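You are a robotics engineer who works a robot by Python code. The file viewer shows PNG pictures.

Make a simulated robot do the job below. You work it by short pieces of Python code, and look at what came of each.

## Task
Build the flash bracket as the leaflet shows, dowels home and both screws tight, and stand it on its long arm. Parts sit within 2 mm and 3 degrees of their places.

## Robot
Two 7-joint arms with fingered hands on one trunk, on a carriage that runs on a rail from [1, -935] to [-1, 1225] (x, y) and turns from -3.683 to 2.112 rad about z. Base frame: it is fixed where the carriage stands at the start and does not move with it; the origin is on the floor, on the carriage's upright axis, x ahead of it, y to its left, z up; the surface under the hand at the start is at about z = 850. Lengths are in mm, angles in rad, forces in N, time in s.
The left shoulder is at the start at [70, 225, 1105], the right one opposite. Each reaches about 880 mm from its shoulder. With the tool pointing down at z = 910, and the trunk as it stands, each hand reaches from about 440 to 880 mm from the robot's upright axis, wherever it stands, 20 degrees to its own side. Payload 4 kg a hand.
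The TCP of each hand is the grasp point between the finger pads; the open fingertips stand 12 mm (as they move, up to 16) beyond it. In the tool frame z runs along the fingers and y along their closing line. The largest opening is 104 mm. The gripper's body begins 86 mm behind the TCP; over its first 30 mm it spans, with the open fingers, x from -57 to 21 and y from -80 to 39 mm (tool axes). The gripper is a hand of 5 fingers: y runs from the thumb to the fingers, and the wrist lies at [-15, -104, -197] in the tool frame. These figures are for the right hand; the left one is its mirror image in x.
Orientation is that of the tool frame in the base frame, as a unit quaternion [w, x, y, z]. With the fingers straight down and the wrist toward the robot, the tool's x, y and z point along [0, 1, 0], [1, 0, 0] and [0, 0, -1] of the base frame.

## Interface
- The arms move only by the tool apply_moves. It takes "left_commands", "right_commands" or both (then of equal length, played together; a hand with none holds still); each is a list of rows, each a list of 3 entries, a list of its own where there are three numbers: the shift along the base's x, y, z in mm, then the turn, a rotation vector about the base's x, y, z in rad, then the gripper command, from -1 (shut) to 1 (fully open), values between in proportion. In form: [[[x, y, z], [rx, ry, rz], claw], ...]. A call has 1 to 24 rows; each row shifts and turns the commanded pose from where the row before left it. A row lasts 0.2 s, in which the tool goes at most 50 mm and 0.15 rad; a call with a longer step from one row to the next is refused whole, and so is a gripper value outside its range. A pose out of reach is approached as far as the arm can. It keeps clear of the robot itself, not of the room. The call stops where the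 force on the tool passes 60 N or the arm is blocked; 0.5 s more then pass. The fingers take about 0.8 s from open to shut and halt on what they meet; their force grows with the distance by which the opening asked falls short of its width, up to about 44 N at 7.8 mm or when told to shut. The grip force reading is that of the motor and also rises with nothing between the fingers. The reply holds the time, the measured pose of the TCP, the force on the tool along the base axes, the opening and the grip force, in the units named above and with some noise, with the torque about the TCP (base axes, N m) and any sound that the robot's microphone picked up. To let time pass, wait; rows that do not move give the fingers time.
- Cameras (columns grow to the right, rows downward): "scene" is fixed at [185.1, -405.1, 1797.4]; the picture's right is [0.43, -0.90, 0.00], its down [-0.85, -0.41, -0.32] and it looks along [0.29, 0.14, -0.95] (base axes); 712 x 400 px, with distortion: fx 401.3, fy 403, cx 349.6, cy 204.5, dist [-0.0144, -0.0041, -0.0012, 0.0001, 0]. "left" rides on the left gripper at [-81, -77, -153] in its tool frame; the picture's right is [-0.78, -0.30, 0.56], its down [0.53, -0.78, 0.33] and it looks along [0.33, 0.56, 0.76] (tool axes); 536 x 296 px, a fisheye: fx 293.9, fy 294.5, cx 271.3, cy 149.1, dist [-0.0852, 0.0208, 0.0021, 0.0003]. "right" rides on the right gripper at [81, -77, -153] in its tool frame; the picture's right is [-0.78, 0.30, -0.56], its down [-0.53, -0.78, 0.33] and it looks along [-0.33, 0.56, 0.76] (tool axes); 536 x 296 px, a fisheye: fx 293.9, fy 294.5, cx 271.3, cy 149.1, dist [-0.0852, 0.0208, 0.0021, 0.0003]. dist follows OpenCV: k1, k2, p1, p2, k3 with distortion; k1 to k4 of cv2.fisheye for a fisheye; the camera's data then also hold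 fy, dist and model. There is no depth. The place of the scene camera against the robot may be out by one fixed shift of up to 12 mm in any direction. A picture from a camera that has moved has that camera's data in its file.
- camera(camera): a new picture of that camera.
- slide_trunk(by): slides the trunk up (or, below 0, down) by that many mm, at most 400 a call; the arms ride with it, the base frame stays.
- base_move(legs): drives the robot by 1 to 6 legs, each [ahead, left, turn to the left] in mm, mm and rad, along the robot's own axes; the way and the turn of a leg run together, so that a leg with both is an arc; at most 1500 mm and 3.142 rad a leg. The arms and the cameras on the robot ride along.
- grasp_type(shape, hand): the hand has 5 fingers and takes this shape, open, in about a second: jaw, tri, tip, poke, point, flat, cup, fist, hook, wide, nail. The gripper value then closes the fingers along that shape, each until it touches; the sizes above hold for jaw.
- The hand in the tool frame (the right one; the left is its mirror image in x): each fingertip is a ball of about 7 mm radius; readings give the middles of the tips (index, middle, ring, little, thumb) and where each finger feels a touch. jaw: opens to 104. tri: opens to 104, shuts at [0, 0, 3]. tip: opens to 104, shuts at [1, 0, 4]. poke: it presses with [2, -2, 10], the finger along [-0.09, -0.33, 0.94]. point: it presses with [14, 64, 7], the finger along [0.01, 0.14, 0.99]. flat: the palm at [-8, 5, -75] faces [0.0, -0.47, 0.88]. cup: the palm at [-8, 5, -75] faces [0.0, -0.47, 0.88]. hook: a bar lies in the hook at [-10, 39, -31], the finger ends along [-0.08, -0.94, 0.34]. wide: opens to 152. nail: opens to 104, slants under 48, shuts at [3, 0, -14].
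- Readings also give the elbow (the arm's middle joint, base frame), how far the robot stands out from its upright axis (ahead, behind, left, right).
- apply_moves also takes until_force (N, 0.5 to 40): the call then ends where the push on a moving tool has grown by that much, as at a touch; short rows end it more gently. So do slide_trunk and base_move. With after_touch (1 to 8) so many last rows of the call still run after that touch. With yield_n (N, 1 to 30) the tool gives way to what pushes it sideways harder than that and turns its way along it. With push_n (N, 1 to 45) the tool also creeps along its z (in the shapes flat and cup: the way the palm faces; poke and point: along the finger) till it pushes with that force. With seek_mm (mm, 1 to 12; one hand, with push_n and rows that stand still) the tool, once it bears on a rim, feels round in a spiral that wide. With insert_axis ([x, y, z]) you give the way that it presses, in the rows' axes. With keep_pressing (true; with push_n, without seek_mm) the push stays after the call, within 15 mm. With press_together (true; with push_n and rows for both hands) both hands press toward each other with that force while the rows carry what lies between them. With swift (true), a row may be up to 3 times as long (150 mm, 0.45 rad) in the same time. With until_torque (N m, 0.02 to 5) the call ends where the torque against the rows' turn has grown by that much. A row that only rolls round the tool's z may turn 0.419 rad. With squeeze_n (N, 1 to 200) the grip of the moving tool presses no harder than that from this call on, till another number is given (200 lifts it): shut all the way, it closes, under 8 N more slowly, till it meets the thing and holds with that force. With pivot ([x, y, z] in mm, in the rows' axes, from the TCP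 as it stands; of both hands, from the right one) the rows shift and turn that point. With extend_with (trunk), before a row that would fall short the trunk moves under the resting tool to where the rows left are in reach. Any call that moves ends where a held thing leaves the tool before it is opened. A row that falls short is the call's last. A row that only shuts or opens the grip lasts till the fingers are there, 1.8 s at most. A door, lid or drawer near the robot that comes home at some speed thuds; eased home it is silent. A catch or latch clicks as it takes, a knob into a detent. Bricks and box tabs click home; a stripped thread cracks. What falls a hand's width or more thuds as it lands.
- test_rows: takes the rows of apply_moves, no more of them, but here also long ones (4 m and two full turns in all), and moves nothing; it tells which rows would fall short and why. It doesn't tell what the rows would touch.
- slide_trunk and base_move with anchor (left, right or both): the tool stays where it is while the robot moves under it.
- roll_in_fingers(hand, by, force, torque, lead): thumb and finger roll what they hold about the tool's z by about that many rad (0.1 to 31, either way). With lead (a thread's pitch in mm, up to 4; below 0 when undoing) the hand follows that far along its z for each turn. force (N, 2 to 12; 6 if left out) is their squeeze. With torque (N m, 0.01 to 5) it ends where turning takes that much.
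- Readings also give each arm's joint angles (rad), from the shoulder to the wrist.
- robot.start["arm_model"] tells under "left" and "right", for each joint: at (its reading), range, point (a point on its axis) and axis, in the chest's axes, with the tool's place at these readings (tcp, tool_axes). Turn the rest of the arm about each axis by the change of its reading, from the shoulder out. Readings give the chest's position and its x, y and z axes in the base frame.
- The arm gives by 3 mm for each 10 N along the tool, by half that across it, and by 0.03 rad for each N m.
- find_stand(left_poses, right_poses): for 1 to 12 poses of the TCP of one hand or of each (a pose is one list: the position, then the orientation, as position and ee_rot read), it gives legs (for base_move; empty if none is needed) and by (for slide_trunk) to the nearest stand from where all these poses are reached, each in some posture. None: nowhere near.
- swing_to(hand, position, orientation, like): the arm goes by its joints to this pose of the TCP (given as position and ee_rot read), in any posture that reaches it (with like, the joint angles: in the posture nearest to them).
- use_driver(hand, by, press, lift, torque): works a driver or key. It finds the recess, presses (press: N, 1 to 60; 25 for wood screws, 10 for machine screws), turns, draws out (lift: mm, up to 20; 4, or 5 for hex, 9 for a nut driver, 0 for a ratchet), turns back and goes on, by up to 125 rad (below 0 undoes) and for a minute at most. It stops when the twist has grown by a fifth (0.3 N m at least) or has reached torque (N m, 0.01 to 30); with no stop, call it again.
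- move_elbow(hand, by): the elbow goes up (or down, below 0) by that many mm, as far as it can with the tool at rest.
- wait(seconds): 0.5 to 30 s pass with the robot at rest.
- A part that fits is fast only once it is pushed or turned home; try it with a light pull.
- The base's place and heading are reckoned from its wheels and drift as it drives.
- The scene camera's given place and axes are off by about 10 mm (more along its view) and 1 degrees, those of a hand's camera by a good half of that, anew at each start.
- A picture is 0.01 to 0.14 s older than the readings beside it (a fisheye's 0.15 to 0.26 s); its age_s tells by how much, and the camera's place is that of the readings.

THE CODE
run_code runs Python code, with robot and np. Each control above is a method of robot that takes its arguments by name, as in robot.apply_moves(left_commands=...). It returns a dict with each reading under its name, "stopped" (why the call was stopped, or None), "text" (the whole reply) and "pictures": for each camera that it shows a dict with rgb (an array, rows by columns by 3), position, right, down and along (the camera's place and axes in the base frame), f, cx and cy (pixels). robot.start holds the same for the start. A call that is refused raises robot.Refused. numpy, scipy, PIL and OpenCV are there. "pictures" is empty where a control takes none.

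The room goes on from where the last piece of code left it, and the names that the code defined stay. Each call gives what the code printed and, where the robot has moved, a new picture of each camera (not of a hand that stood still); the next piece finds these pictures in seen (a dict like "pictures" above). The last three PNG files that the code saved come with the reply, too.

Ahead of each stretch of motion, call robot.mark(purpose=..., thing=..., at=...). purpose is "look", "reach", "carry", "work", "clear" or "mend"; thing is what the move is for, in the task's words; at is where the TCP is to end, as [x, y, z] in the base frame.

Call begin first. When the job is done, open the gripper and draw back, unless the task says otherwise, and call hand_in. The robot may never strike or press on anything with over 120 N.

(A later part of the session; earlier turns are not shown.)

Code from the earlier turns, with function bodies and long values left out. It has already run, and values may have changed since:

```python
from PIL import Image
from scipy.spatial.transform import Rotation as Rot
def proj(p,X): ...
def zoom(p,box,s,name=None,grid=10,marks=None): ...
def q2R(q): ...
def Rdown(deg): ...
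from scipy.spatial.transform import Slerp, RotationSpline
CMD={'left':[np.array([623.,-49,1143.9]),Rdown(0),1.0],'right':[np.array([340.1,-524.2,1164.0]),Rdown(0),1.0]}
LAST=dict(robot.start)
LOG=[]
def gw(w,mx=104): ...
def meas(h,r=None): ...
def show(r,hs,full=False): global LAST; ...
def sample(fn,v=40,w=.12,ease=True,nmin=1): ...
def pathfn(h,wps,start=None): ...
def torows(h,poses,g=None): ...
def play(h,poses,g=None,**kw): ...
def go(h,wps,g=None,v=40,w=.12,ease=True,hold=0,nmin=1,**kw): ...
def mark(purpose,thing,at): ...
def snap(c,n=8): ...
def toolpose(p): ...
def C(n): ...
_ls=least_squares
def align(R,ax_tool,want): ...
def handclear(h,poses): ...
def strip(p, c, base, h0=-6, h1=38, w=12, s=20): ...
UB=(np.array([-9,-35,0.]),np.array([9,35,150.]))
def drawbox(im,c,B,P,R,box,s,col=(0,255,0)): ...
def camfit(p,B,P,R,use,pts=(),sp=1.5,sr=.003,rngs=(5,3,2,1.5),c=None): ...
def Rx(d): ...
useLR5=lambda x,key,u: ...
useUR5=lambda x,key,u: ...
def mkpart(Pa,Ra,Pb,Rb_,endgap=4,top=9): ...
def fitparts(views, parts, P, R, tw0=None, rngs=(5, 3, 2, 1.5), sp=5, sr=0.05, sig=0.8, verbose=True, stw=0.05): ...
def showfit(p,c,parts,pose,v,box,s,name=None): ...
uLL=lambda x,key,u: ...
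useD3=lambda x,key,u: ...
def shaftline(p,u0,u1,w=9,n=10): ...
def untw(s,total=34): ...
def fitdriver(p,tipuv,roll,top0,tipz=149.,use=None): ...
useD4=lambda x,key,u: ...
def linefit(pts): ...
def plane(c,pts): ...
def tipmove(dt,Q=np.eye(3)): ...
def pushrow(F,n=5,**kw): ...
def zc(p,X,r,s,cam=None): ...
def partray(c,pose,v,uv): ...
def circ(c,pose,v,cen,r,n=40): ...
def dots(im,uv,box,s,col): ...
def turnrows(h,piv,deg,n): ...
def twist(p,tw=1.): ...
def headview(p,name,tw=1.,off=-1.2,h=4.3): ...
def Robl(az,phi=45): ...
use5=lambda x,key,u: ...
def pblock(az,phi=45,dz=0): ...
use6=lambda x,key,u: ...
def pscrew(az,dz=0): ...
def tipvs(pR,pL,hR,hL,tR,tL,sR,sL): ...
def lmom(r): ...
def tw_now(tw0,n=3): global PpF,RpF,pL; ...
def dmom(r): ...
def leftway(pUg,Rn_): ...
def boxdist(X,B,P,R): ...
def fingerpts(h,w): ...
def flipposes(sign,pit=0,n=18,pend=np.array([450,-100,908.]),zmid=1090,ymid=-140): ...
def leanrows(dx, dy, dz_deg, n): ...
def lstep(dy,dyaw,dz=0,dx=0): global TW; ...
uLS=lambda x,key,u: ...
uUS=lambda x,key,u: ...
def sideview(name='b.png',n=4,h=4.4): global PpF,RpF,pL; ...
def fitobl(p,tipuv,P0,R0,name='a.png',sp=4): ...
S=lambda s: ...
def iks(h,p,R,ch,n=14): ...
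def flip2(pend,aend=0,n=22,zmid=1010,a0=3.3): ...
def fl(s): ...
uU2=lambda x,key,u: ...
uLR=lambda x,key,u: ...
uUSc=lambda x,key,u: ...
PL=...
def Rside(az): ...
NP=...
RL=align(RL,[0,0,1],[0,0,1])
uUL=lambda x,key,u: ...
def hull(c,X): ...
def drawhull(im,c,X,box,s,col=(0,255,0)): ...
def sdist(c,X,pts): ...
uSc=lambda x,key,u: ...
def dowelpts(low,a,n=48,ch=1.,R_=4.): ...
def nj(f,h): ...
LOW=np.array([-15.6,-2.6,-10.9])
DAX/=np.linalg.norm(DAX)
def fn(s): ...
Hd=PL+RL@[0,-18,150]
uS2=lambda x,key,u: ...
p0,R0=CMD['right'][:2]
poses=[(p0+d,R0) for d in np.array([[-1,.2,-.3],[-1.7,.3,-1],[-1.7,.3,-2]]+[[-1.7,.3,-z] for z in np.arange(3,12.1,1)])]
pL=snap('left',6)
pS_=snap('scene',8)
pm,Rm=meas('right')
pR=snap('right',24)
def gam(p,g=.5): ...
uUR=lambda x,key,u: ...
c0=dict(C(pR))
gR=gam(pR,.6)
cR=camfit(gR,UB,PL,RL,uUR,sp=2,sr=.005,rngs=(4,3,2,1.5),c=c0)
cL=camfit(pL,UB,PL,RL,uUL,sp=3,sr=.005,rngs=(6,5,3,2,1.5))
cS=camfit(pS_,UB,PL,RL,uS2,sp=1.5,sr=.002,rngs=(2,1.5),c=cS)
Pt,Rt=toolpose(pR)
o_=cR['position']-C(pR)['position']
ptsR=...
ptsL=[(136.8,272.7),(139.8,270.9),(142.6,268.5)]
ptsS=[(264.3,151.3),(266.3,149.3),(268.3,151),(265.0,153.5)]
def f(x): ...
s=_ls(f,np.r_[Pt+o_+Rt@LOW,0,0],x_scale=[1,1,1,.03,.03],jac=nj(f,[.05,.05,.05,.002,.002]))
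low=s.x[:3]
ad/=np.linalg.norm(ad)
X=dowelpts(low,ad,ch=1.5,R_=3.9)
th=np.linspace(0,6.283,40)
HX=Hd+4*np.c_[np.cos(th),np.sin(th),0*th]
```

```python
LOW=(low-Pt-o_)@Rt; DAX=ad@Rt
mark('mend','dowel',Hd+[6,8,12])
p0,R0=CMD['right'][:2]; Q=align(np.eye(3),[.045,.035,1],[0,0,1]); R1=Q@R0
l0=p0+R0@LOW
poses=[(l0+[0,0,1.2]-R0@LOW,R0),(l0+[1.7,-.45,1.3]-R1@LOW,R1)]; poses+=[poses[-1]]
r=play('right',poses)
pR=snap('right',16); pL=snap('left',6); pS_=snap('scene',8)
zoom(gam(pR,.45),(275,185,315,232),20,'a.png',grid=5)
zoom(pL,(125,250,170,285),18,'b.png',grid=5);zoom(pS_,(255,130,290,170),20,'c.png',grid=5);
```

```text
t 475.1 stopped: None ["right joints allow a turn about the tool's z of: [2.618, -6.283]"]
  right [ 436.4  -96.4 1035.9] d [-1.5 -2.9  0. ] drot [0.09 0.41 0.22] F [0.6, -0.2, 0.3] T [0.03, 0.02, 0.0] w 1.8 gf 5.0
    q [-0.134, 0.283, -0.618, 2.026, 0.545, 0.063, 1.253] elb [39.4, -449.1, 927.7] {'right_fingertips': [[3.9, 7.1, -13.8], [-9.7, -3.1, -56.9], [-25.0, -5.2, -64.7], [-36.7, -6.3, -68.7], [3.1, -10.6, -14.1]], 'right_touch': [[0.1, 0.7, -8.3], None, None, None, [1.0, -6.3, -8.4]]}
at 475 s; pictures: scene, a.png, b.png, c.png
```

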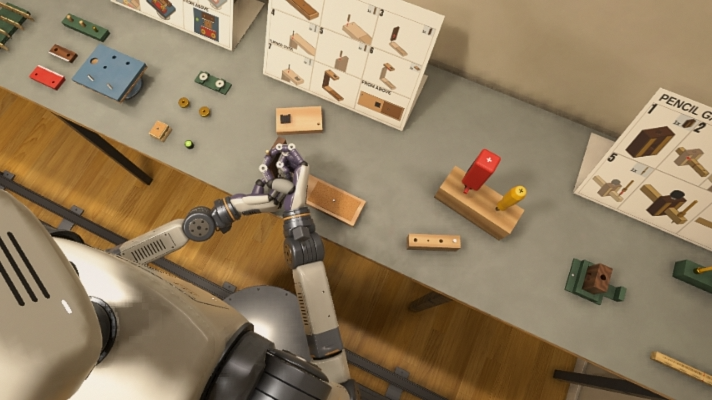

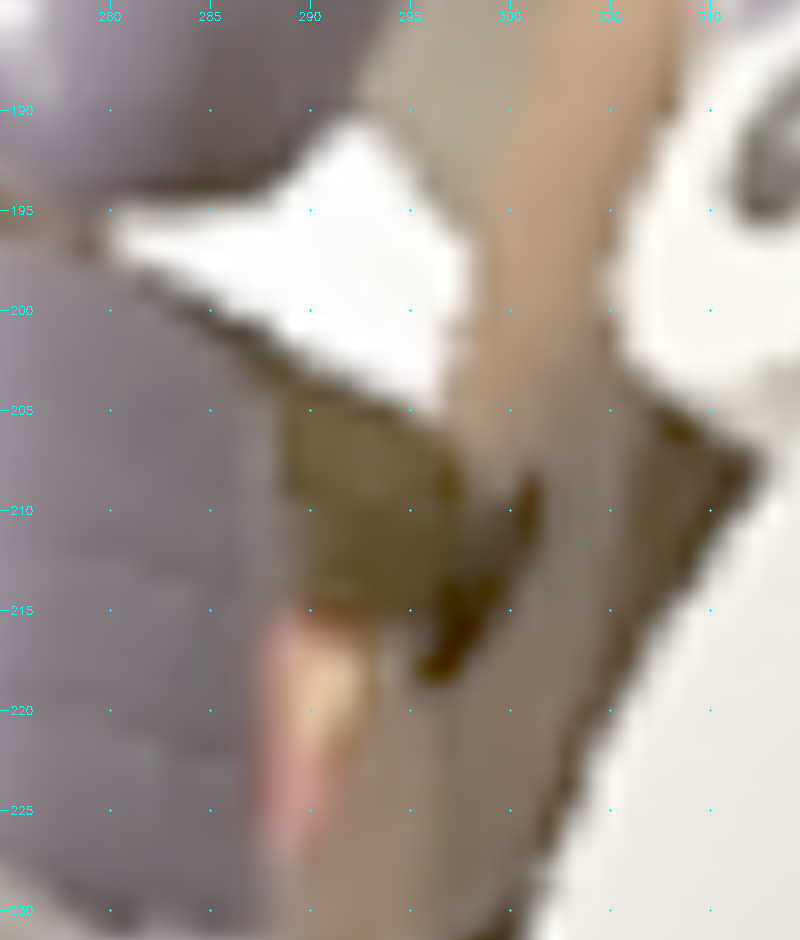

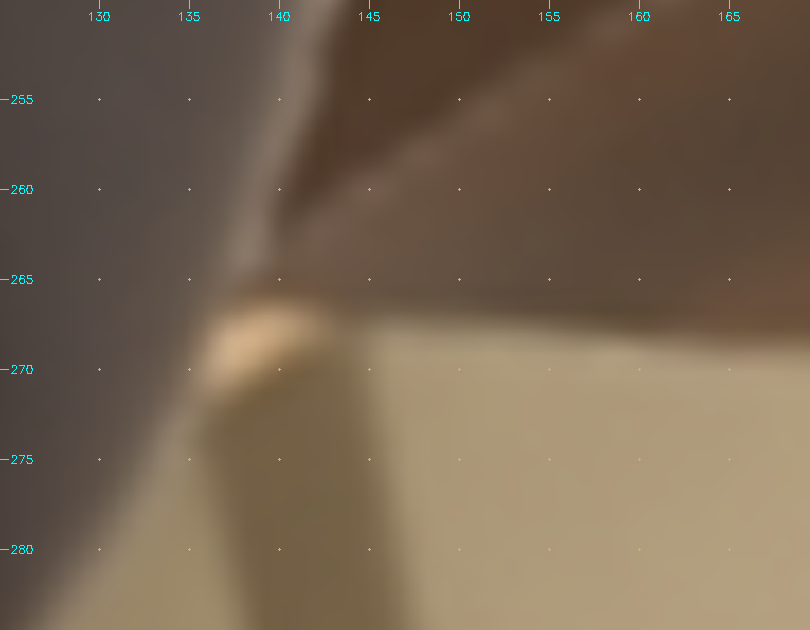

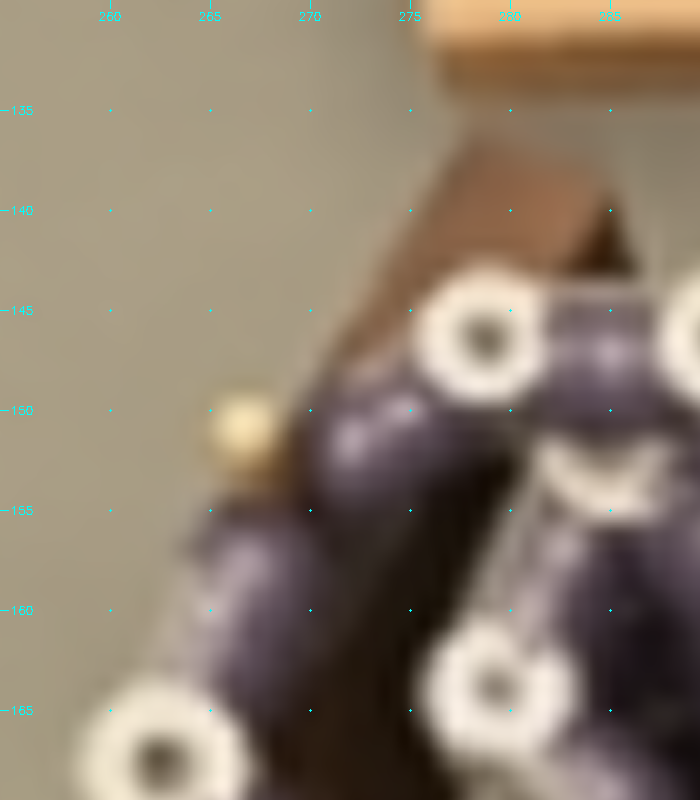

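```python
uUR=lambda x,key,u: (x[2]>149.9 and x[0]<0 and (183<u[1]<203 or 219<u[1]<229)) or (x[2]>149.9 and x[0]>0 and 208<u[1]<226) or (u[0]>345 and u[0]<384 and u[1]>255 and x[1]<0)
c0=dict(C(pR)); c0['position']=c0['position']+o_
gR=gam(pR,.6)
cR=camfit(gR,UB,PL,RL,uUR,pts=[((0,-18,150),np.array([298.7,213.4]),.3)],sp=2,sr=.005,rngs=(3,2,1.5),c=c0); cL=camfit(pL,UB,PL,RL,uUL,sp=3,sr=.005,rngs=(6,5,3,2,1.5))
cS=camfit(pS_,UB,PL,RL,uS2,sp=1.5,sr=.002,rngs=(2,1.5),c=cS)
Pt,Rt=toolpose(pR); o_=cR['position']-C(pR)['position']; print(o_,Pt+o_,'hole px',proj(cR,Hd))
ptsR=[(251.8,193),(253.3,188),(257,184.2),(264,186.7),(253.3,196.2),(259,199.6),(284,198.7),(290,202.3),(295,205),(298,209),(293,215.8),(289.7,214.7)]
ptsL=[(136.8,271.9),(139.8,270.2),(142.6,268.2)]
ptsS=[(264.8,151.0),(266.8,149.0),(268.7,150.7),(265.5,153.2)]
for wl,ws in[(.5,.4),(.2,5),(5,.15)]:
  def f(x):
    a=np.array([x[3],x[4],1.]); X=dowelpts(x[:3],a,ch=1.3,R_=3.85); a/=np.linalg.norm(a)
    return np.r_[sdist(cR,X,ptsR)/.4,sdist(cL,X,ptsL)/wl,sdist(cS,X,ptsS)/ws,((x[:3]-Pt-o_)@Rt-LOW)/2,(a@Rt-DAX)/.08]
  s=_ls(f,np.r_[Pt+o_+Rt@LOW,0,0],x_scale=[1,1,1,.03,.03],jac=nj(f,[.05,.05,.05,.002,.002]))
  low=s.x[:3]; ad=np.r_[s.x[3:5],1]; ad/=np.linalg.norm(ad)
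  print('low-hole',low-Hd,'top',low+30*ad-Hd,'tool',(low-Pt-o_)@Rt,ad@Rt,np.sqrt(np.diag(np.linalg.inv(s.jac.T@s.jac)))[:3])
```

```text
fit d [0.26 0.6  0.42] deg [-0.06 -0.13 -0.01] sd [0.92 1.4  0.53 0.23 0.22 0.27] [(37, 0.1)]
fit d [-1.09 -2.88 -1.34] deg [-0.03  0.03  0.06] sd [1.21 0.69 1.59 0.18 0.26 0.22] [(69, 0.07)]
fit d [-0.18  0.05 -0.06] deg [-0. -0.  0.] sd [0.87 0.71 1.34 0.11 0.11 0.11] [(20, 0.06)]
[-2.667  0.801  0.305] [ 433.077  -94.466 1035.935] hole px [[298.762 213.363]]
low-hole [0.154 0.406 2.095] top [ 0.359  0.743 32.092] tool [-14.224  -2.555  -9.611] [0.965 0.082 0.247] [0.481 0.536 0.159]
low-hole [0.214 0.463 2.085] top [ 0.305  0.736 32.083] tool [-14.254  -2.514  -9.545] [0.966 0.079 0.244] [0.296 0.315 0.143]
low-hole [0.135 0.427 2.091] top [ 0.532  0.709 32.087] tool [-14.23   -2.579  -9.597] [0.965 0.089 0.247] [0.67  0.748 0.195]
at 475 s; pictures: none, as the robot has not moved
```

```python
p0,R0=CMD['right'][:2]
mark('work','dowel',p0+[0,0,-8])
poses=[(p0+[0,-.3,-z],R0) for z in np.arange(.8,10,.8)]
r=play('right',poses,until_force=2.5)
pR=snap('right',16); pS_=snap('scene',8)
zoom(gam(pR,.45),(245,175,315,232),14,'a.png',grid=5);zoom(pS_,(255,130,290,170),20,'c.png',grid=5);
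```

```text
t 477.1 stopped: stopped in row 8 (right hand): the force on the tool changed by as much as was asked; the commanded pose now lies on the row's line, as far along as the tool got ["right joints allow a turn about the tool's z of: [2.618, -6.283]", "stopped in row 8 (right hand): the force on the tool changed by as much as was asked; the commanded pose now lies on the row's line, as far along as the tool got"]
  right [ 436.7  -94.5 1030.7] d [-1.2 -0.7  4.4] drot [0.09 0.41 0.22] F [-0.4, 1.1, 1.7] T [0.02, 0.04, 0.0] w 2.1 gf 5.4
    q [-0.131, 0.29, -0.623, 2.012, 0.546, 0.08, 1.255] elb [43.4, -450.1, 929.7] {'right_fingertips': [[3.6, 6.0, -14.7], [-9.7, -3.1, -56.9], [-25.0, -5.2, -64.7], [-36.7, -6.3, -68.7], [2.8, -12.5, -14.8]], 'right_touch': [[-0.1, 1.0, -9.3], None, None, None, [-0.1, -5.9, -7.5]]}
at 477 s; pictures: scene, right, a.png, c.png
```

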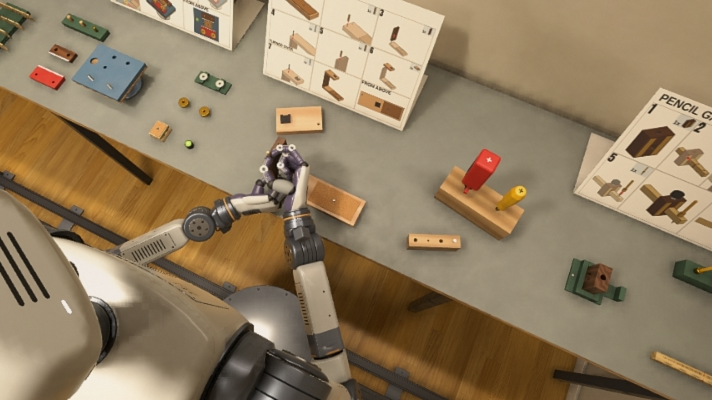

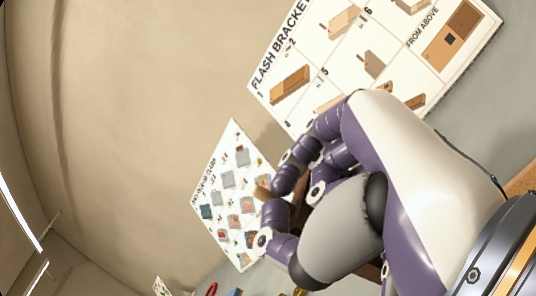

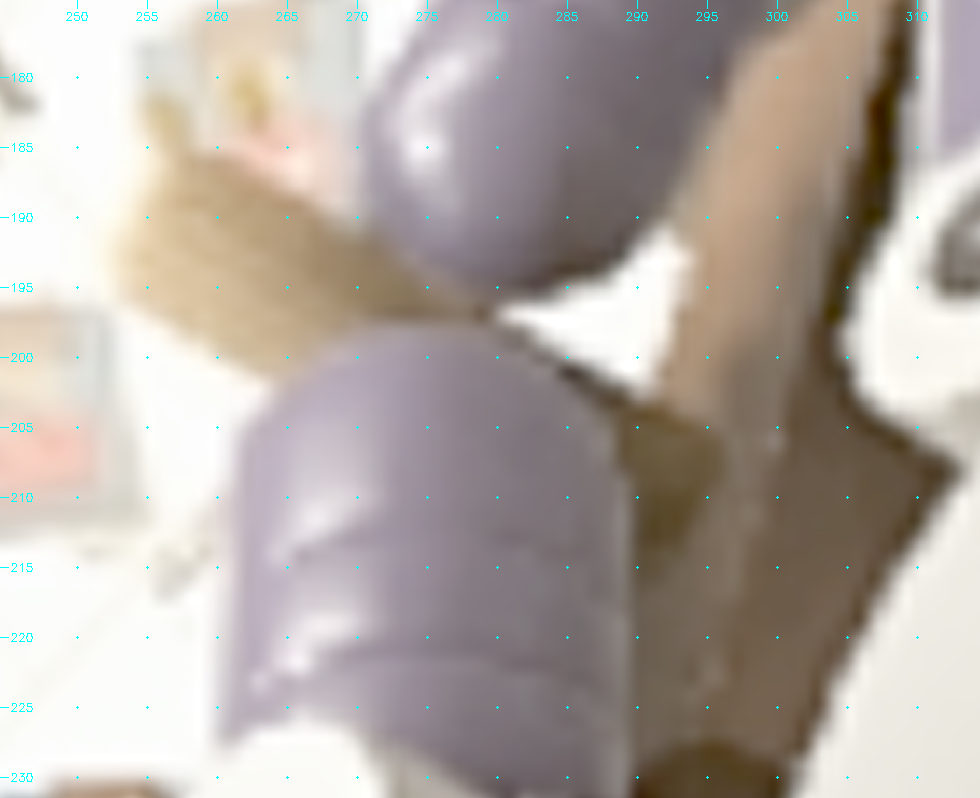

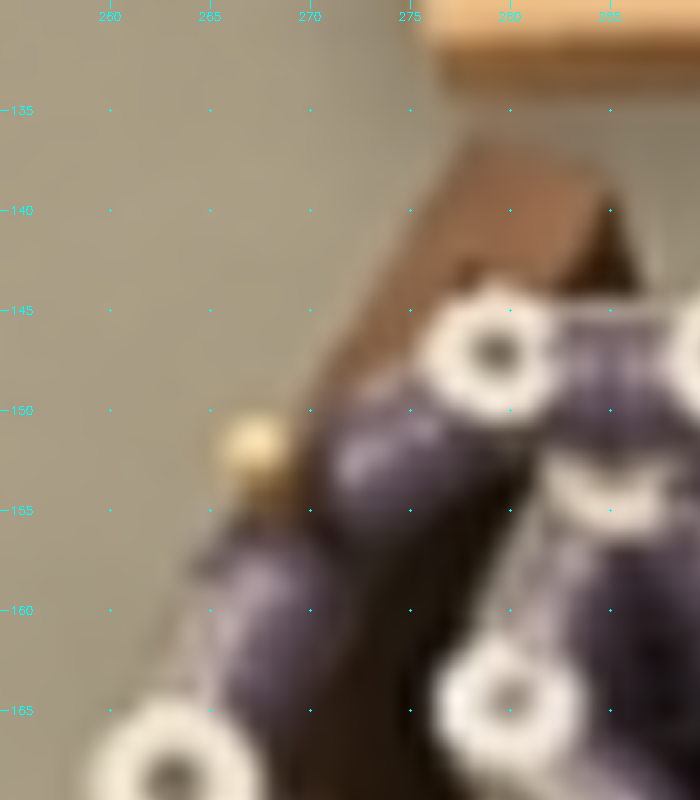

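```python
pm,Rm=meas('right'); CMD['right'][0][2]=pm[2]-.5
p0,R0=CMD['right'][:2]
r=play('right',[(p0+[0,0,-z],R0) for z in np.arange(.8,5,.8)],until_force=5)
pR=snap('right',16); pS_=snap('scene',8)
zoom(gam(pR,.45),(245,175,315,232),14,'a.png',grid=5);zoom(pS_,(255,130,290,170),20,'c.png',grid=5);
for q in LOG:
    if q.get('right_shape')=='poke' or q.get('left_shape')=='poke':
        h='right' if q.get('right_shape')=='poke' else 'left'
        print(q['t'],h,q[h+'_position'],q2R(q[h+'_ee_rot']).round(2).T.tolist(),q[h+'_force'],q[h+'_fingertips'][0],q.get(h+'_touch',[None])[0])
```

```text
t 478.7 stopped: None ["right joints allow a turn about the tool's z of: [2.618, -6.283]"]
  right [ 435.4  -96.  1027.6] d [-2.5 -2.2  2.2] drot [0.04 0.37 0.14] F [-0.7, 3.6, 3.7] T [-0.01, 0.02, -0.02] w 2.0 gf 5.3
    q [-0.129, 0.293, -0.63, 2.002, 0.546, 0.094, 1.257] elb [46.0, -452.5, 931.0] {'right_fingertips': [[3.6, 6.0, -14.7], [-9.7, -3.1, -56.9], [-25.0, -5.2, -64.7], [-36.7, -6.3, -68.7], [2.8, -12.5, -14.8]], 'right_touch': [[-0.8, 0.7, -9.4], None, None, None, [-1.4, -8.2, -10.1]]}
79.3 right [511.6, -138.2, 891.5] [[-0.71, -0.7, 0.0], [-0.7, 0.71, 0.0], [-0.0, 0.0, -1.0]] [0.4, -0.1, -0.5] [3.5, 3.4, 4.1] None
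84.4 right [511.4, -138.1, 891.5] [[-0.71, -0.7, 0.0], [-0.7, 0.71, 0.0], [-0.0, 0.0, -1.0]] [0.1, 0.3, 0.1] [2.9, 1.4, 2.8] None
85.9 right [511.6, -138.0, 891.3] [[-0.71, -0.7, 0.0], [-0.7, 0.71, 0.0], [-0.0, 0.0, -1.0]] [0.3, -0.4, 0.0] [2.9, 1.4, 2.8] None
86.7 right [511.6, -138.1, 891.5] [[-0.71, -0.7, 0.0], [-0.7, 0.71, 0.0], [-0.0, 0.0, -1.0]] [0.2, 0.1, -0.4] [2.9, 1.4, 2.8] None
88.6 right [511.4, -138.0, 891.4] [[-0.71, -0.7, 0.0], [-0.7, 0.71, 0.0], [-0.0, 0.0, -1.0]] [0.1, -0.2, 0.5] [2.9, 1.4, 2.8] None
90.7 right [511.5, -138.1, 891.5] [[-0.71, -0.7, 0.0], [-0.7, 0.71, 0.0], [-0.0, 0.0, -1.0]] [-0.5, 0.5, -0.2] [2.9, 1.4, 2.8] None
92.5 right [511.4, -138.0, 891.5] [[-0.71, -0.7, 0.0], [-0.7, 0.71, 0.0], [-0.0, 0.0, -1.0]] [-1.4, -0.2, 0.3] [2.9, 1.4, 2.8] None
95.5 right [511.5, -138.1, 891.5] [[-0.71, -0.7, 0.0], [-0.7, 0.71, 0.0], [-0.0, 0.0, -1.0]] [0.0, -0.2, 0.4] [2.9, 1.4, 2.8] None
97.4 right [433.8, -157.3, 909.4] [[-0.71, -0.7, 0.0], [-0.7, 0.71, 0.0], [-0.0, 0.0, -1.0]] [0.6, 0.6, 0.8] [2.9, 1.4, 2.8] None
101.1 right [433.8, -156.1, 897.1] [[-0.71, -0.7, -0.0], [-0.7, 0.71, 0.0], [-0.0, 0.0, -1.0]] [-1.0, -0.2, 3.8] [1.7, -0.3, 3.1] [2.0, 0.0, 8.5]
104.3 right [433.3, -156.8, 893.5] [[-0.71, -0.7, -0.0], [-0.7, 0.71, 0.0], [-0.0, 0.01, -1.0]] [1.3, -1.2, 8.1] [1.2, 1.0, 2.5] [2.2, 0.2, 7.8]
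107.3 right [450.8, -262.0, 883.0] [[-0.88, 0.48, 0.0], [0.48, 0.88, 0.0], [-0.0, 0.0, -1.0]] [0.7, 0.8, 0.0] [2.2, -0.1, 3.4] None
108.2 right [450.9, -261.9, 883.1] [[-0.88, 0.48, 0.0], [0.48, 0.88, 0.01], [-0.0, 0.01, -1.0]] [-0.6, -0.5, 0.2] [2.2, -0.1, 3.4] None
114.3 right [450.6, -262.1, 883.1] [[-0.88, 0.47, 0.0], [0.47, 0.88, 0.01], [0.0, 0.01, -1.0]] [0.4, 0.5, -0.3] [2.2, -0.1, 3.4] None
115.5 right [450.7, -262.1, 883.0] [[-0.88, 0.48, 0.01], [0.48, 0.88, 0.0], [-0.0, 0.01, -1.0]] [-0.7, 0.2, -0.4] [2.2, -0.1, 3.4] None
116.4 right [450.6, -262.1, 883.1] [[-0.88, 0.48, 0.01], [0.48, 0.88, 0.0], [-0.0, 0.01, -1.0]] [-0.2, 1.4, -0.4] [2.2, -0.1, 3.4] None
118.6 right [450.6, -262.1, 883.1] [[-0.88, 0.48, 0.0], [0.48, 0.88, 0.01], [-0.0, 0.01, -1.0]] [0.5, 0.3, 0.0] [2.2, -0.1, 3.4] None
123.3 right [450.6, -262.0, 883.1] [[-0.88, 0.47, 0.0], [0.47, 0.88, 0.0], [-0.0, 0.0, -1.0]] [0.0, 0.2, 0.0] [2.2, -0.1, 3.4] None
124.3 right [450.7, -262.1, 883.0] [[-0.88, 0.47, 0.01], [0.47, 0.88, 0.0], [-0.0, 0.01, -1.0]] [0.0, -0.9, 0.2] [2.2, -0.1, 3.4] None
127.0 right [450.5, -262.1, 883.0] [[-0.88, 0.47, 0.0], [0.47, 0.88, 0.01], [-0.0, 0.01, -1.0]] [1.1, 0.4, -0.3] [2.2, -0.1, 3.4] None
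130.6 right [448.6, -261.4, 883.4] [[-0.88, 0.47, 0.0], [0.47, 0.88, 0.01], [-0.0, 0.01, -1.0]] [-0.4, 0.6, 1.1] [2.2, -0.1, 3.4] None
133.3 right [430.4, -161.5, 1040.6] [[-0.82, 0.58, 0.0], [0.55, 0.79, 0.26], [0.15, 0.22, -0.96]] [0.0, -0.3, -0.9] [2.2, -0.1, 3.4] None
137.4 right [430.3, -161.7, 1028.3] [[-0.82, 0.58, 0.0], [0.55, 0.78, 0.29], [0.17, 0.24, -0.96]] [-2.0, -1.0, 29.0] [1.7, 1.2, 3.6] [5.3, 5.2, 11.1]
138.6 right [431.2, -159.7, 1025.5] [[-0.82, 0.58, -0.0], [0.55, 0.78, 0.29], [0.17, 0.24, -0.96]] [-2.6, -0.7, 40.6] [2.3, -0.8, 2.6] [5.1, 4.1, 10.0]
140.1 right [428.0, -160.3, 1027.5] [[-0.82, 0.58, -0.01], [0.55, 0.78, 0.29], [0.17, 0.24, -0.96]] [-1.8, -2.0, 39.6] [1.7, 0.8, 2.3] [5.5, 4.8, 11.5]
143.2 right [506.3, -370.8, 1008.3] [[-0.98, 0.2, 0.0], [0.2, 0.98, 0.01], [-0.0, 0.01, -1.0]] [-0.1, -1.2, 0.1] [3.0, 0.0, 3.2] None
144.3 right [506.6, -370.8, 1034.0] [[-0.98, 0.2, 0.0], [0.2, 0.98, 0.01], [-0.0, 0.01, -1.0]] [-0.4, -0.3, -0.1] [3.0, 0.0, 3.2] None
146.6 right [507.3, -370.5, 1156.4] [[-0.98, 0.2, 0.0], [0.2, 0.98, 0.01], [-0.0, 0.01, -1.0]] [0.2, -0.7, 0.2] [3.0, 0.0, 3.2] None
at 479 s; pictures: scene, right, a.png, c.png
```

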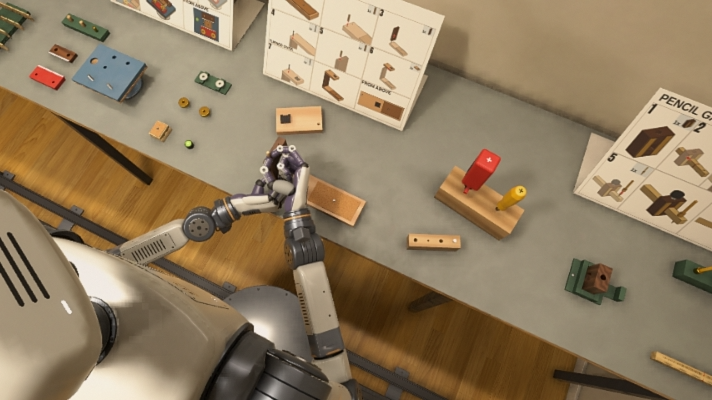

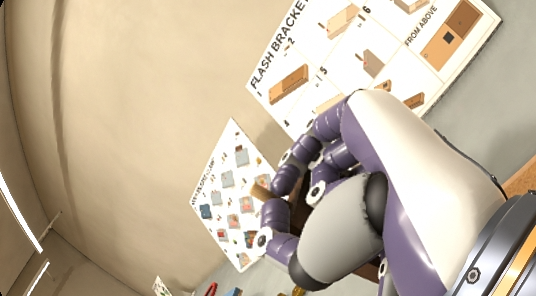

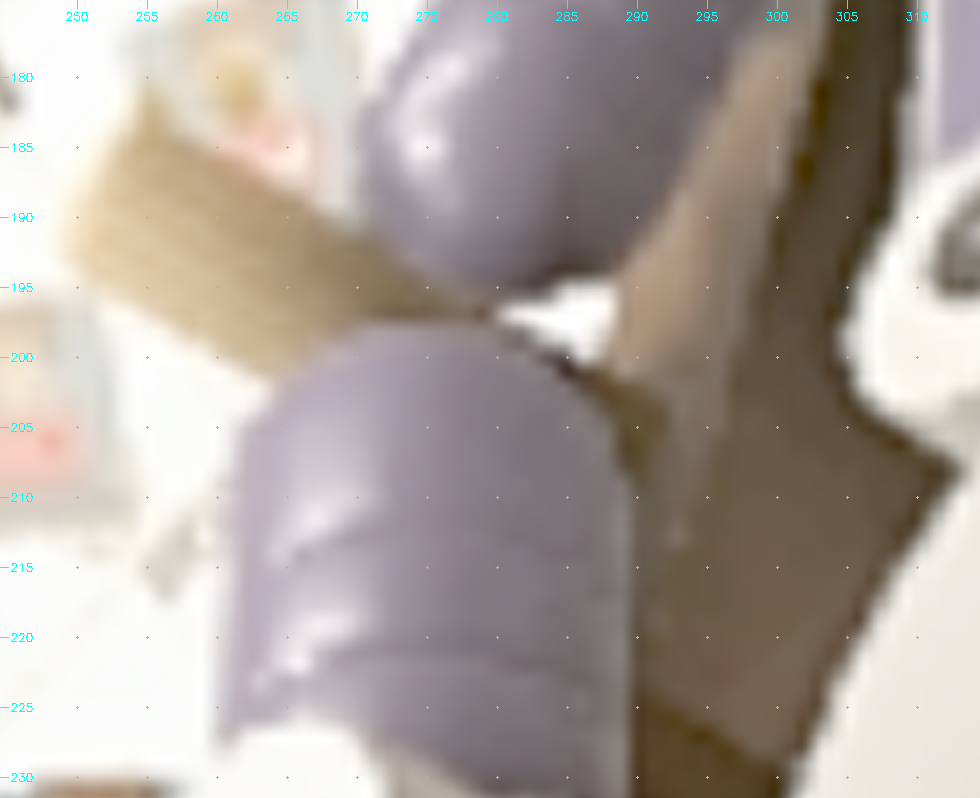

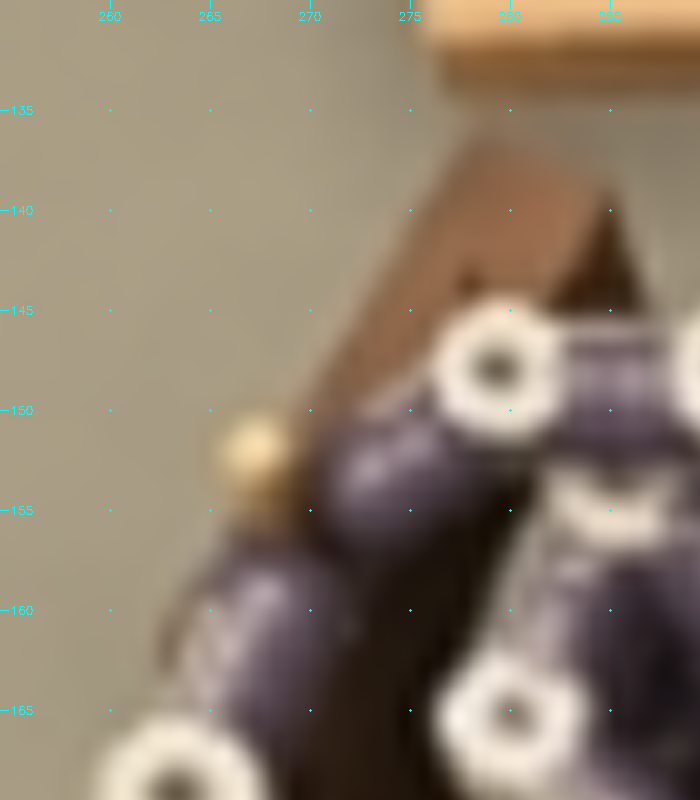

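```python
p0,R0=CMD['right'][:2]
RP=Rdown(50)@Rx(-15); print(RP.T.round(2))
if RP[2,1]<0: RP=Rdown(50)@Rx(15); print(RP.T.round(2))
BALL=np.array([2.2,0,3.4])
pP=Hd+[0,0,27+7+22]-RP@BALL+[2,1.5,0]
Rm_=Slerp([0,1],Rot.from_matrix([R0,RP]))([.45]).as_matrix()
poses=sample(pathfn('right',[(p0+[-5,-16,12],R0),(p0+[-8,-25,45],Rm_[0]),(pP,RP)]),v=20,w=.11)
NPo=NP[:-1].copy(); NPo[0,:3]=[2,22,-14]; NPo[1,:3]=[2,-22,-15]
DWB=(np.array([-4,-22,150.]),np.array([4,-14,177.]))
print(pP,handclear('right',poses),np.array([boxdist(p+NPo[:,:3]@R.T,UB,PL,RL)-NPo[:,3] for p,R in poses]).min(0).round(0),np.array([boxdist(p+NPo[:,:3]@R.T,DWB,PL,RL)-NPo[:,3] for p,R in poses]).min(0).round(0))
t=robot.test_rows(right_commands=torows('right',poses))['text']; print(t)
```

```text
[[-0.77  0.64  0.  ]
 [ 0.62  0.74  0.26]
 [ 0.17  0.2  -0.97]]
[ 433.225 -100.895 1076.884] 19 [ 9.  2. 34. 37. 39. 23. 24. 28. 40. 42. 21.  7.] [17.  8. 40. 49. 57. 29. 36. 49. 51. 65. 30. 19.]
every row is in reach
right fingertips at the last pose, as now bent (base frame): [[430.0, -99.0, 1092.0], [428.0, -122.0, 1132.0], [437.0, -135.0, 1138.0], [445.0, -145.0, 1142.0], [420.0, -113.0, 1089.0]]
at 479 s; pictures: scene
```

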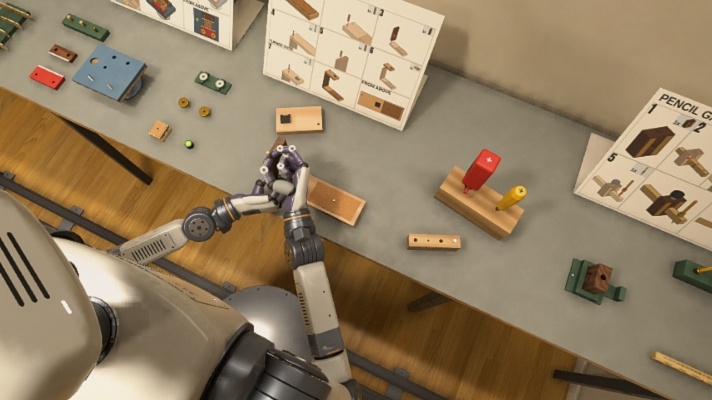

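```python
mark('clear','dowel',pP)
r=play('right',[(p0+[0,0,1],R0)]*3,g=[gw(9),gw(18),gw(28)])
r=play('right',poses)
mark('reach','dowel',pP-[0,0,22])
r=robot.grasp_type(shape='poke',hand='right'); CMD['right'][2]=1.0; show(r,['right'])
pR=snap('right',8); pS_=snap('scene',8); pL=snap('left',6)
zoom(pR,(190,120,330,270),7,'a.png',grid=10);zoom(pS_,(245,120,305,180),14,'c.png',grid=10);
```

```text
t 481.3 stopped: None ["right joints allow a turn about the tool's z of: [2.618, -6.283]"]
  right [ 437.7  -95.4 1026.6] d [-0.2 -1.6  0.2] drot [-0.1   0.36  0.38] F [-0.7, -0.3, 0.8] T [0.02, 0.01, 0.04] w 28.3 gf 0.0
    q [-0.129, 0.297, -0.63, 2.004, 0.548, 0.094, 1.258] elb [43.1, -454.0, 930.1] {'right_mean force': [-0.36, -0.03, 0.12], 'right_fingertips': [[2.3, 21.1, -13.4], [-8.1, -4.6, -47.2], [-24.9, -6.7, -56.3], [-35.8, -7.5, -61.7], [1.9, -21.8, -15.4]], 'right_touch': [None, None, None, None, [-4.2, -18.3, -16.0]]}
t 485.8 stopped: None ["right joints allow a turn about the tool's z of: [0.873, -3.84]"]
  right [ 431.7 -103.4 1076.7] d [-1.5 -2.5 -0.2] drot [ 0.03 -0.1  -0.61] F [-0.7, -1.3, 1.0] T [-0.04, -0.02, -0.03] w 28.0 gf 0.1
    q [1.054, 0.538, -1.114, 2.297, 0.744, -1.283, 0.709] elb [335.6, -521.9, 1114.4] {'right_fingertips': [[2.3, 21.1, -13.4], [-8.1, -4.6, -47.2], [-25.5, -7.0, -55.3], [-35.8, -7.5, -61.7], [1.9, -21.8, -15.4]]}
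t 487.4 stopped: None []
  right [ 431.6 -103.4 1076.9] d [-1.6 -2.5  0. ] drot [ 0.07  0.01 -0.59] F [0.8, 0.2, -0.1] T [0.0, -0.07, -0.01] w 0.0 gf 0.0
    q [1.052, 0.538, -1.114, 2.299, 0.744, -1.283, 0.709] elb [335.6, -521.9, 1114.4] {'right_fingertips': [[1.9, 4.5, 4.2], [-9.2, -4.6, -45.3], [-24.7, -7.7, -49.6], [-37.4, -8.2, -54.9], [9.7, 1.3, -38.6]]}
at 487 s; pictures: scene, right, a.png, c.png
```

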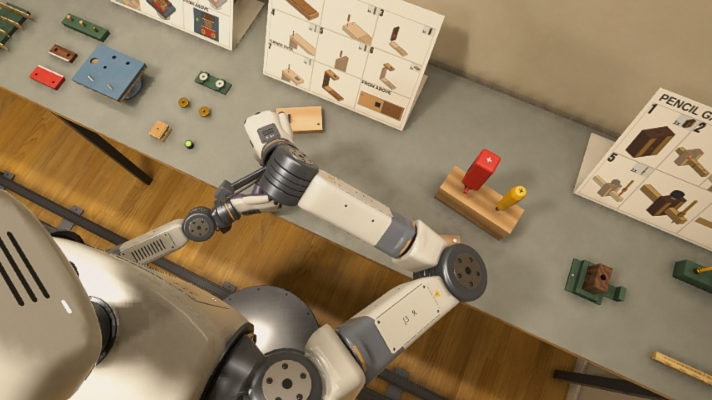

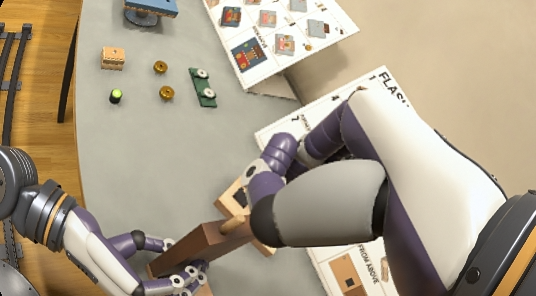

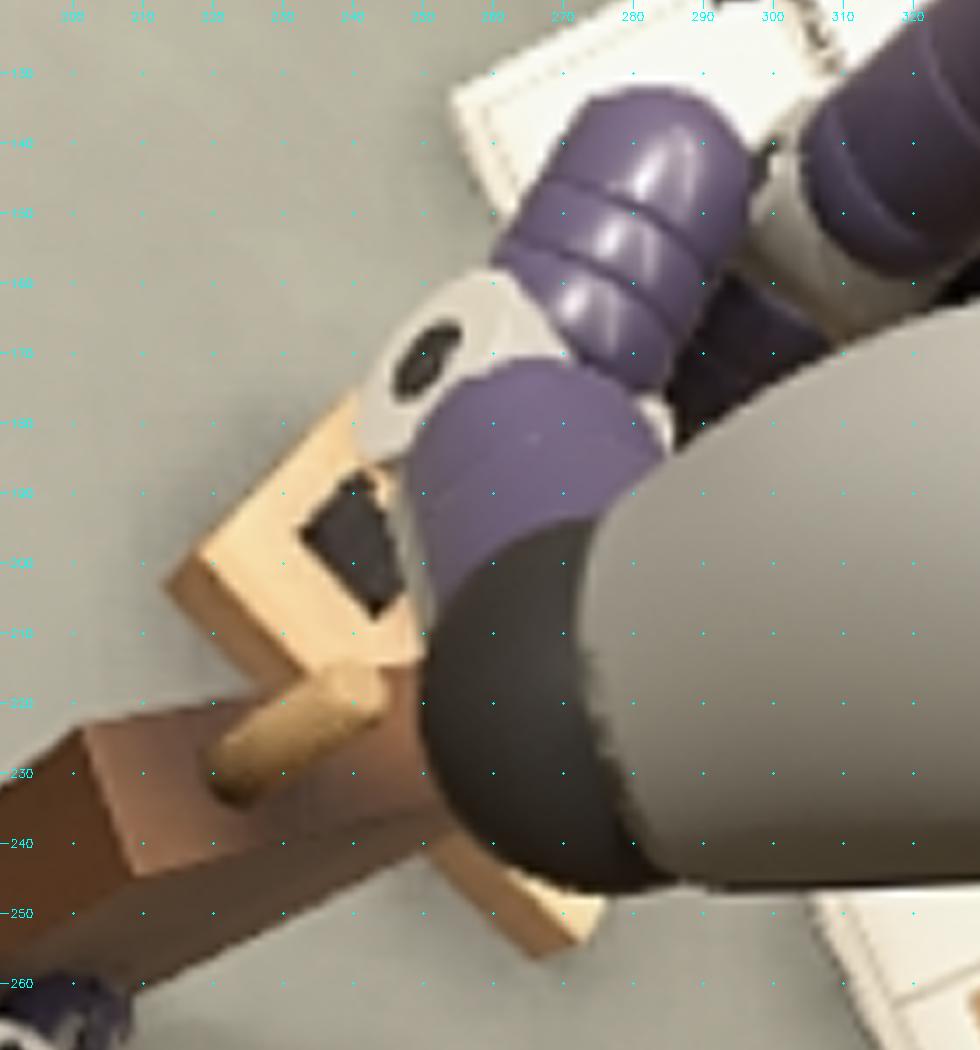

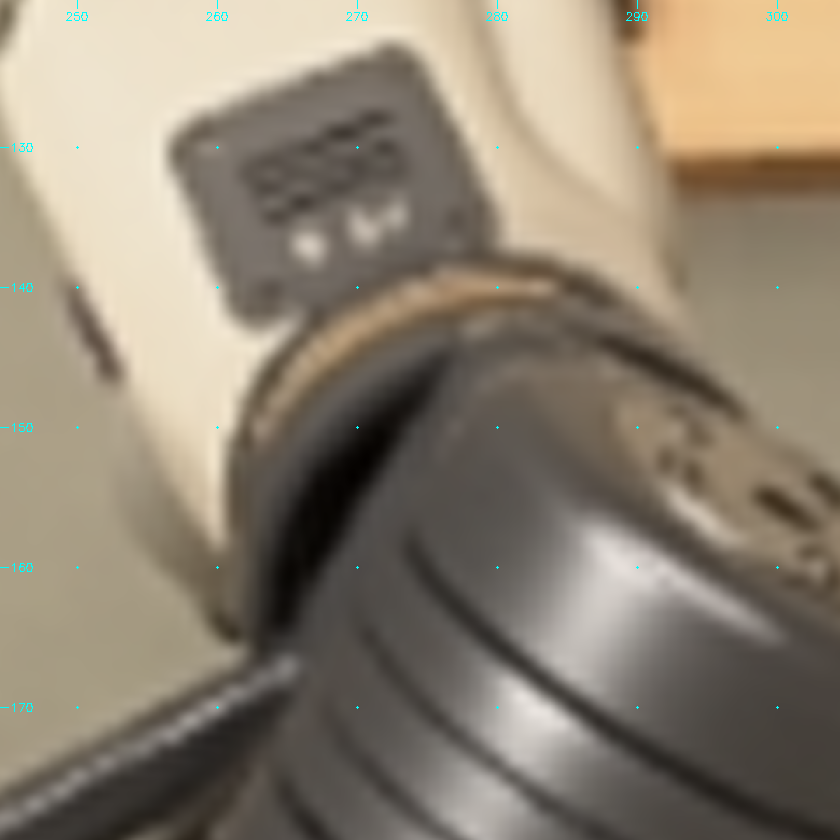

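```python
uUR=lambda x,key,u: (x[2]>149.9 and u[0]<247 and not(x[0]<0 and u[0]>221)) or (x[2]<149.9 and x[2]>75 and x[1]<0) or (x[1]>0 and 212<u[0]<248 and x[2]<149)
cR=camfit(pR,UB,PL,RL,uUR,sp=3,sr=.005,rngs=(6,4,3,2,1.5)); Pt,Rt=toolpose(pR); o_=cR['position']-C(pR)['position']
im,u_,v_=strip(pR,cR,Hd); 
box=(150,190,270,280); im2=zoom(pR,box,8); drawbox(im2,cR,UB,PL,RL,box,8); drawhull(im2,cR,dowelpts(Hd-[0,0,3],np.array([0,0,1.]),ch=1.3,R_=3.9),box,8,(255,0,255))
Image.fromarray(im).save('a.png'); Image.fromarray(im2).save('b.png')
print('ball-hole',Pt+o_+Rt@BALL-Hd,'as read',Pt+o_+Rt@LAST['right_fingertips'][0]-Hd,'meas-based',meas('right')[0]+o_+Rt@BALL-Hd)
```

```text
fit d [ 2.23 -3.15 -2.97] deg [-0.16 -0.08  0.15] sd [1.04 0.32 1.49 0.16 0.27 0.18] [(121, 0.09)]
ball-hole [-2.535  0.392 59.107] as read [ 0.663  3.649 59.496] meas-based [-1.488  1.614 59.097]
at 487 s; pictures: a.png, b.png
```

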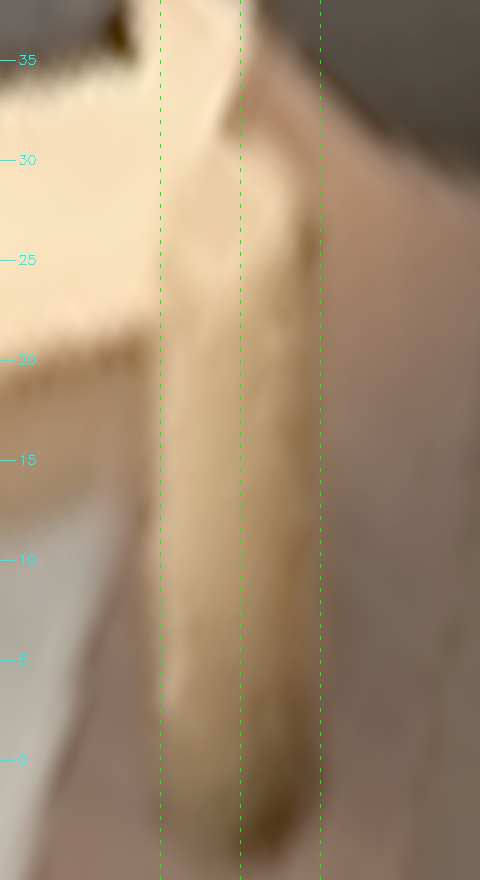

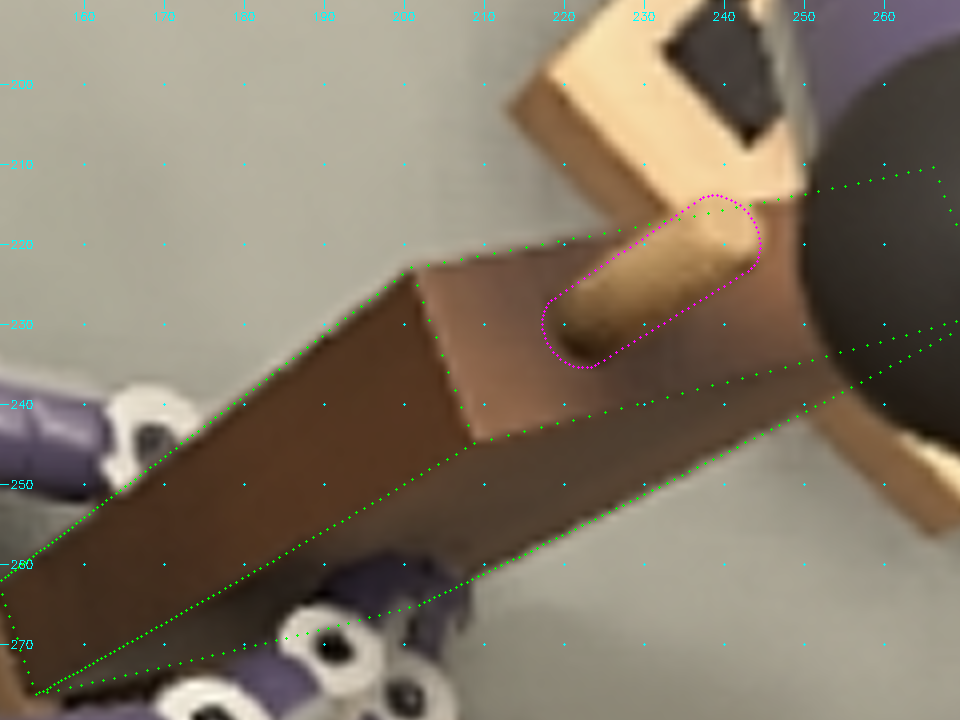

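```python
p0,R0=CMD['right'][:2]; p1=p0+[2.0,-.7,-21]
r=go('right',[(p1,R0)],v=9,hold=1)
print(r['right_fingertips'][0])
mark('work','dowel',p1-[0,0,19])
r=play('right',[(p1+[0,0,-z],R0) for z in np.arange(2,33,2)],until_force=28)
print(r['left_force'],r['left_ft_torque'])
pR=snap('right',8)
cR=camfit(pR,UB,PL,RL,lambda x,key,u:(x[2]>149.9 and u[0]<243) or (x[2]<149.9 and x[2]>75 and x[1]<0),sp=3,sr=.005,rngs=(6,4,3,2,1.5))
box=(190,160,290,260); im2=zoom(pR,box,9); drawbox(im2,cR,UB,PL,RL,box,9); drawhull(im2,cR,dowelpts(Hd-[0,0,18],np.array([0,0,1.]),ch=1.3,R_=3.9),box,9,(255,0,255)); Image.fromarray(im2).save('b.png')
Pt,Rt=toolpose(pR); o_=cR['position']-C(pR)['position']; print('ball-hole',Pt+o_+Rt@LAST['right_fingertips'][0]-Hd)
```

```text
t 489.1 stopped: None ["right joints allow a turn about the tool's z of: [1.92, -3.84]"]
  right [ 433.7 -103.1 1056.3] d [-1.5 -1.5  0.4] drot [ 0.07  0.01 -0.59] F [-1.7, -0.5, 0.2] T [0.04, 0.0, -0.02] w 0.0 gf 0.0
    q [1.007, 0.55, -1.14, 2.285, 0.691, -1.239, 0.695] elb [329.0, -529.0, 1104.5] {'right_fingertips': [[1.3, 0.0, 3.8], [-9.3, -4.6, -46.0], [-25.4, -6.2, -55.0], [-37.1, -9.8, -62.0], [6.3, -3.0, -41.1]]}
[1.3, 0.0, 3.8]
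t 493.0 stopped: stopped in row 16 (right hand): the force on the tool changed by as much as was asked; the commanded pose now lies on the row's line, as far along as the tool got ["right joints allow a turn about the tool's z of: [1.047, -3.84]", "stopped in row 16 (right hand): the force on the tool changed by as much as was asked; the commanded pose now lies on the row's line, as far along as the tool got"]
  right [ 433.9 -102.6 1042. ] d [-1.3 -1.  18.1] drot [ 0.58 -0.3  -0.62] F [1.6, 1.0, 3.2] T [0.03, -0.01, 0.0] w 0.0 gf 0.1
    q [0.976, 0.562, -1.166, 2.278, 0.644, -1.194, 0.695] elb [320.7, -531.7, 1100.1] {'right_fingertips': [[3.2, -4.1, 0.1], [-9.3, -4.6, -46.0], [-25.4, -6.2, -55.0], [-37.1, -9.8, -62.0], [6.3, -3.0, -41.1]], 'right_touch': [[2.9, -4.5, 7.3], None, None, None, None]}
[-0.9, -0.7, 1.0] [0.27, -0.06, -0.02]
fit d [ 1.03 -3.83 -1.68] deg [-0.04 -0.07  0.06] sd [1.1  0.51 1.35 0.18 0.27 0.28] [(75, 0.1)]
ball-hole [-2.036 -0.13  25.726]
at 493 s; pictures: scene, right, b.png
```

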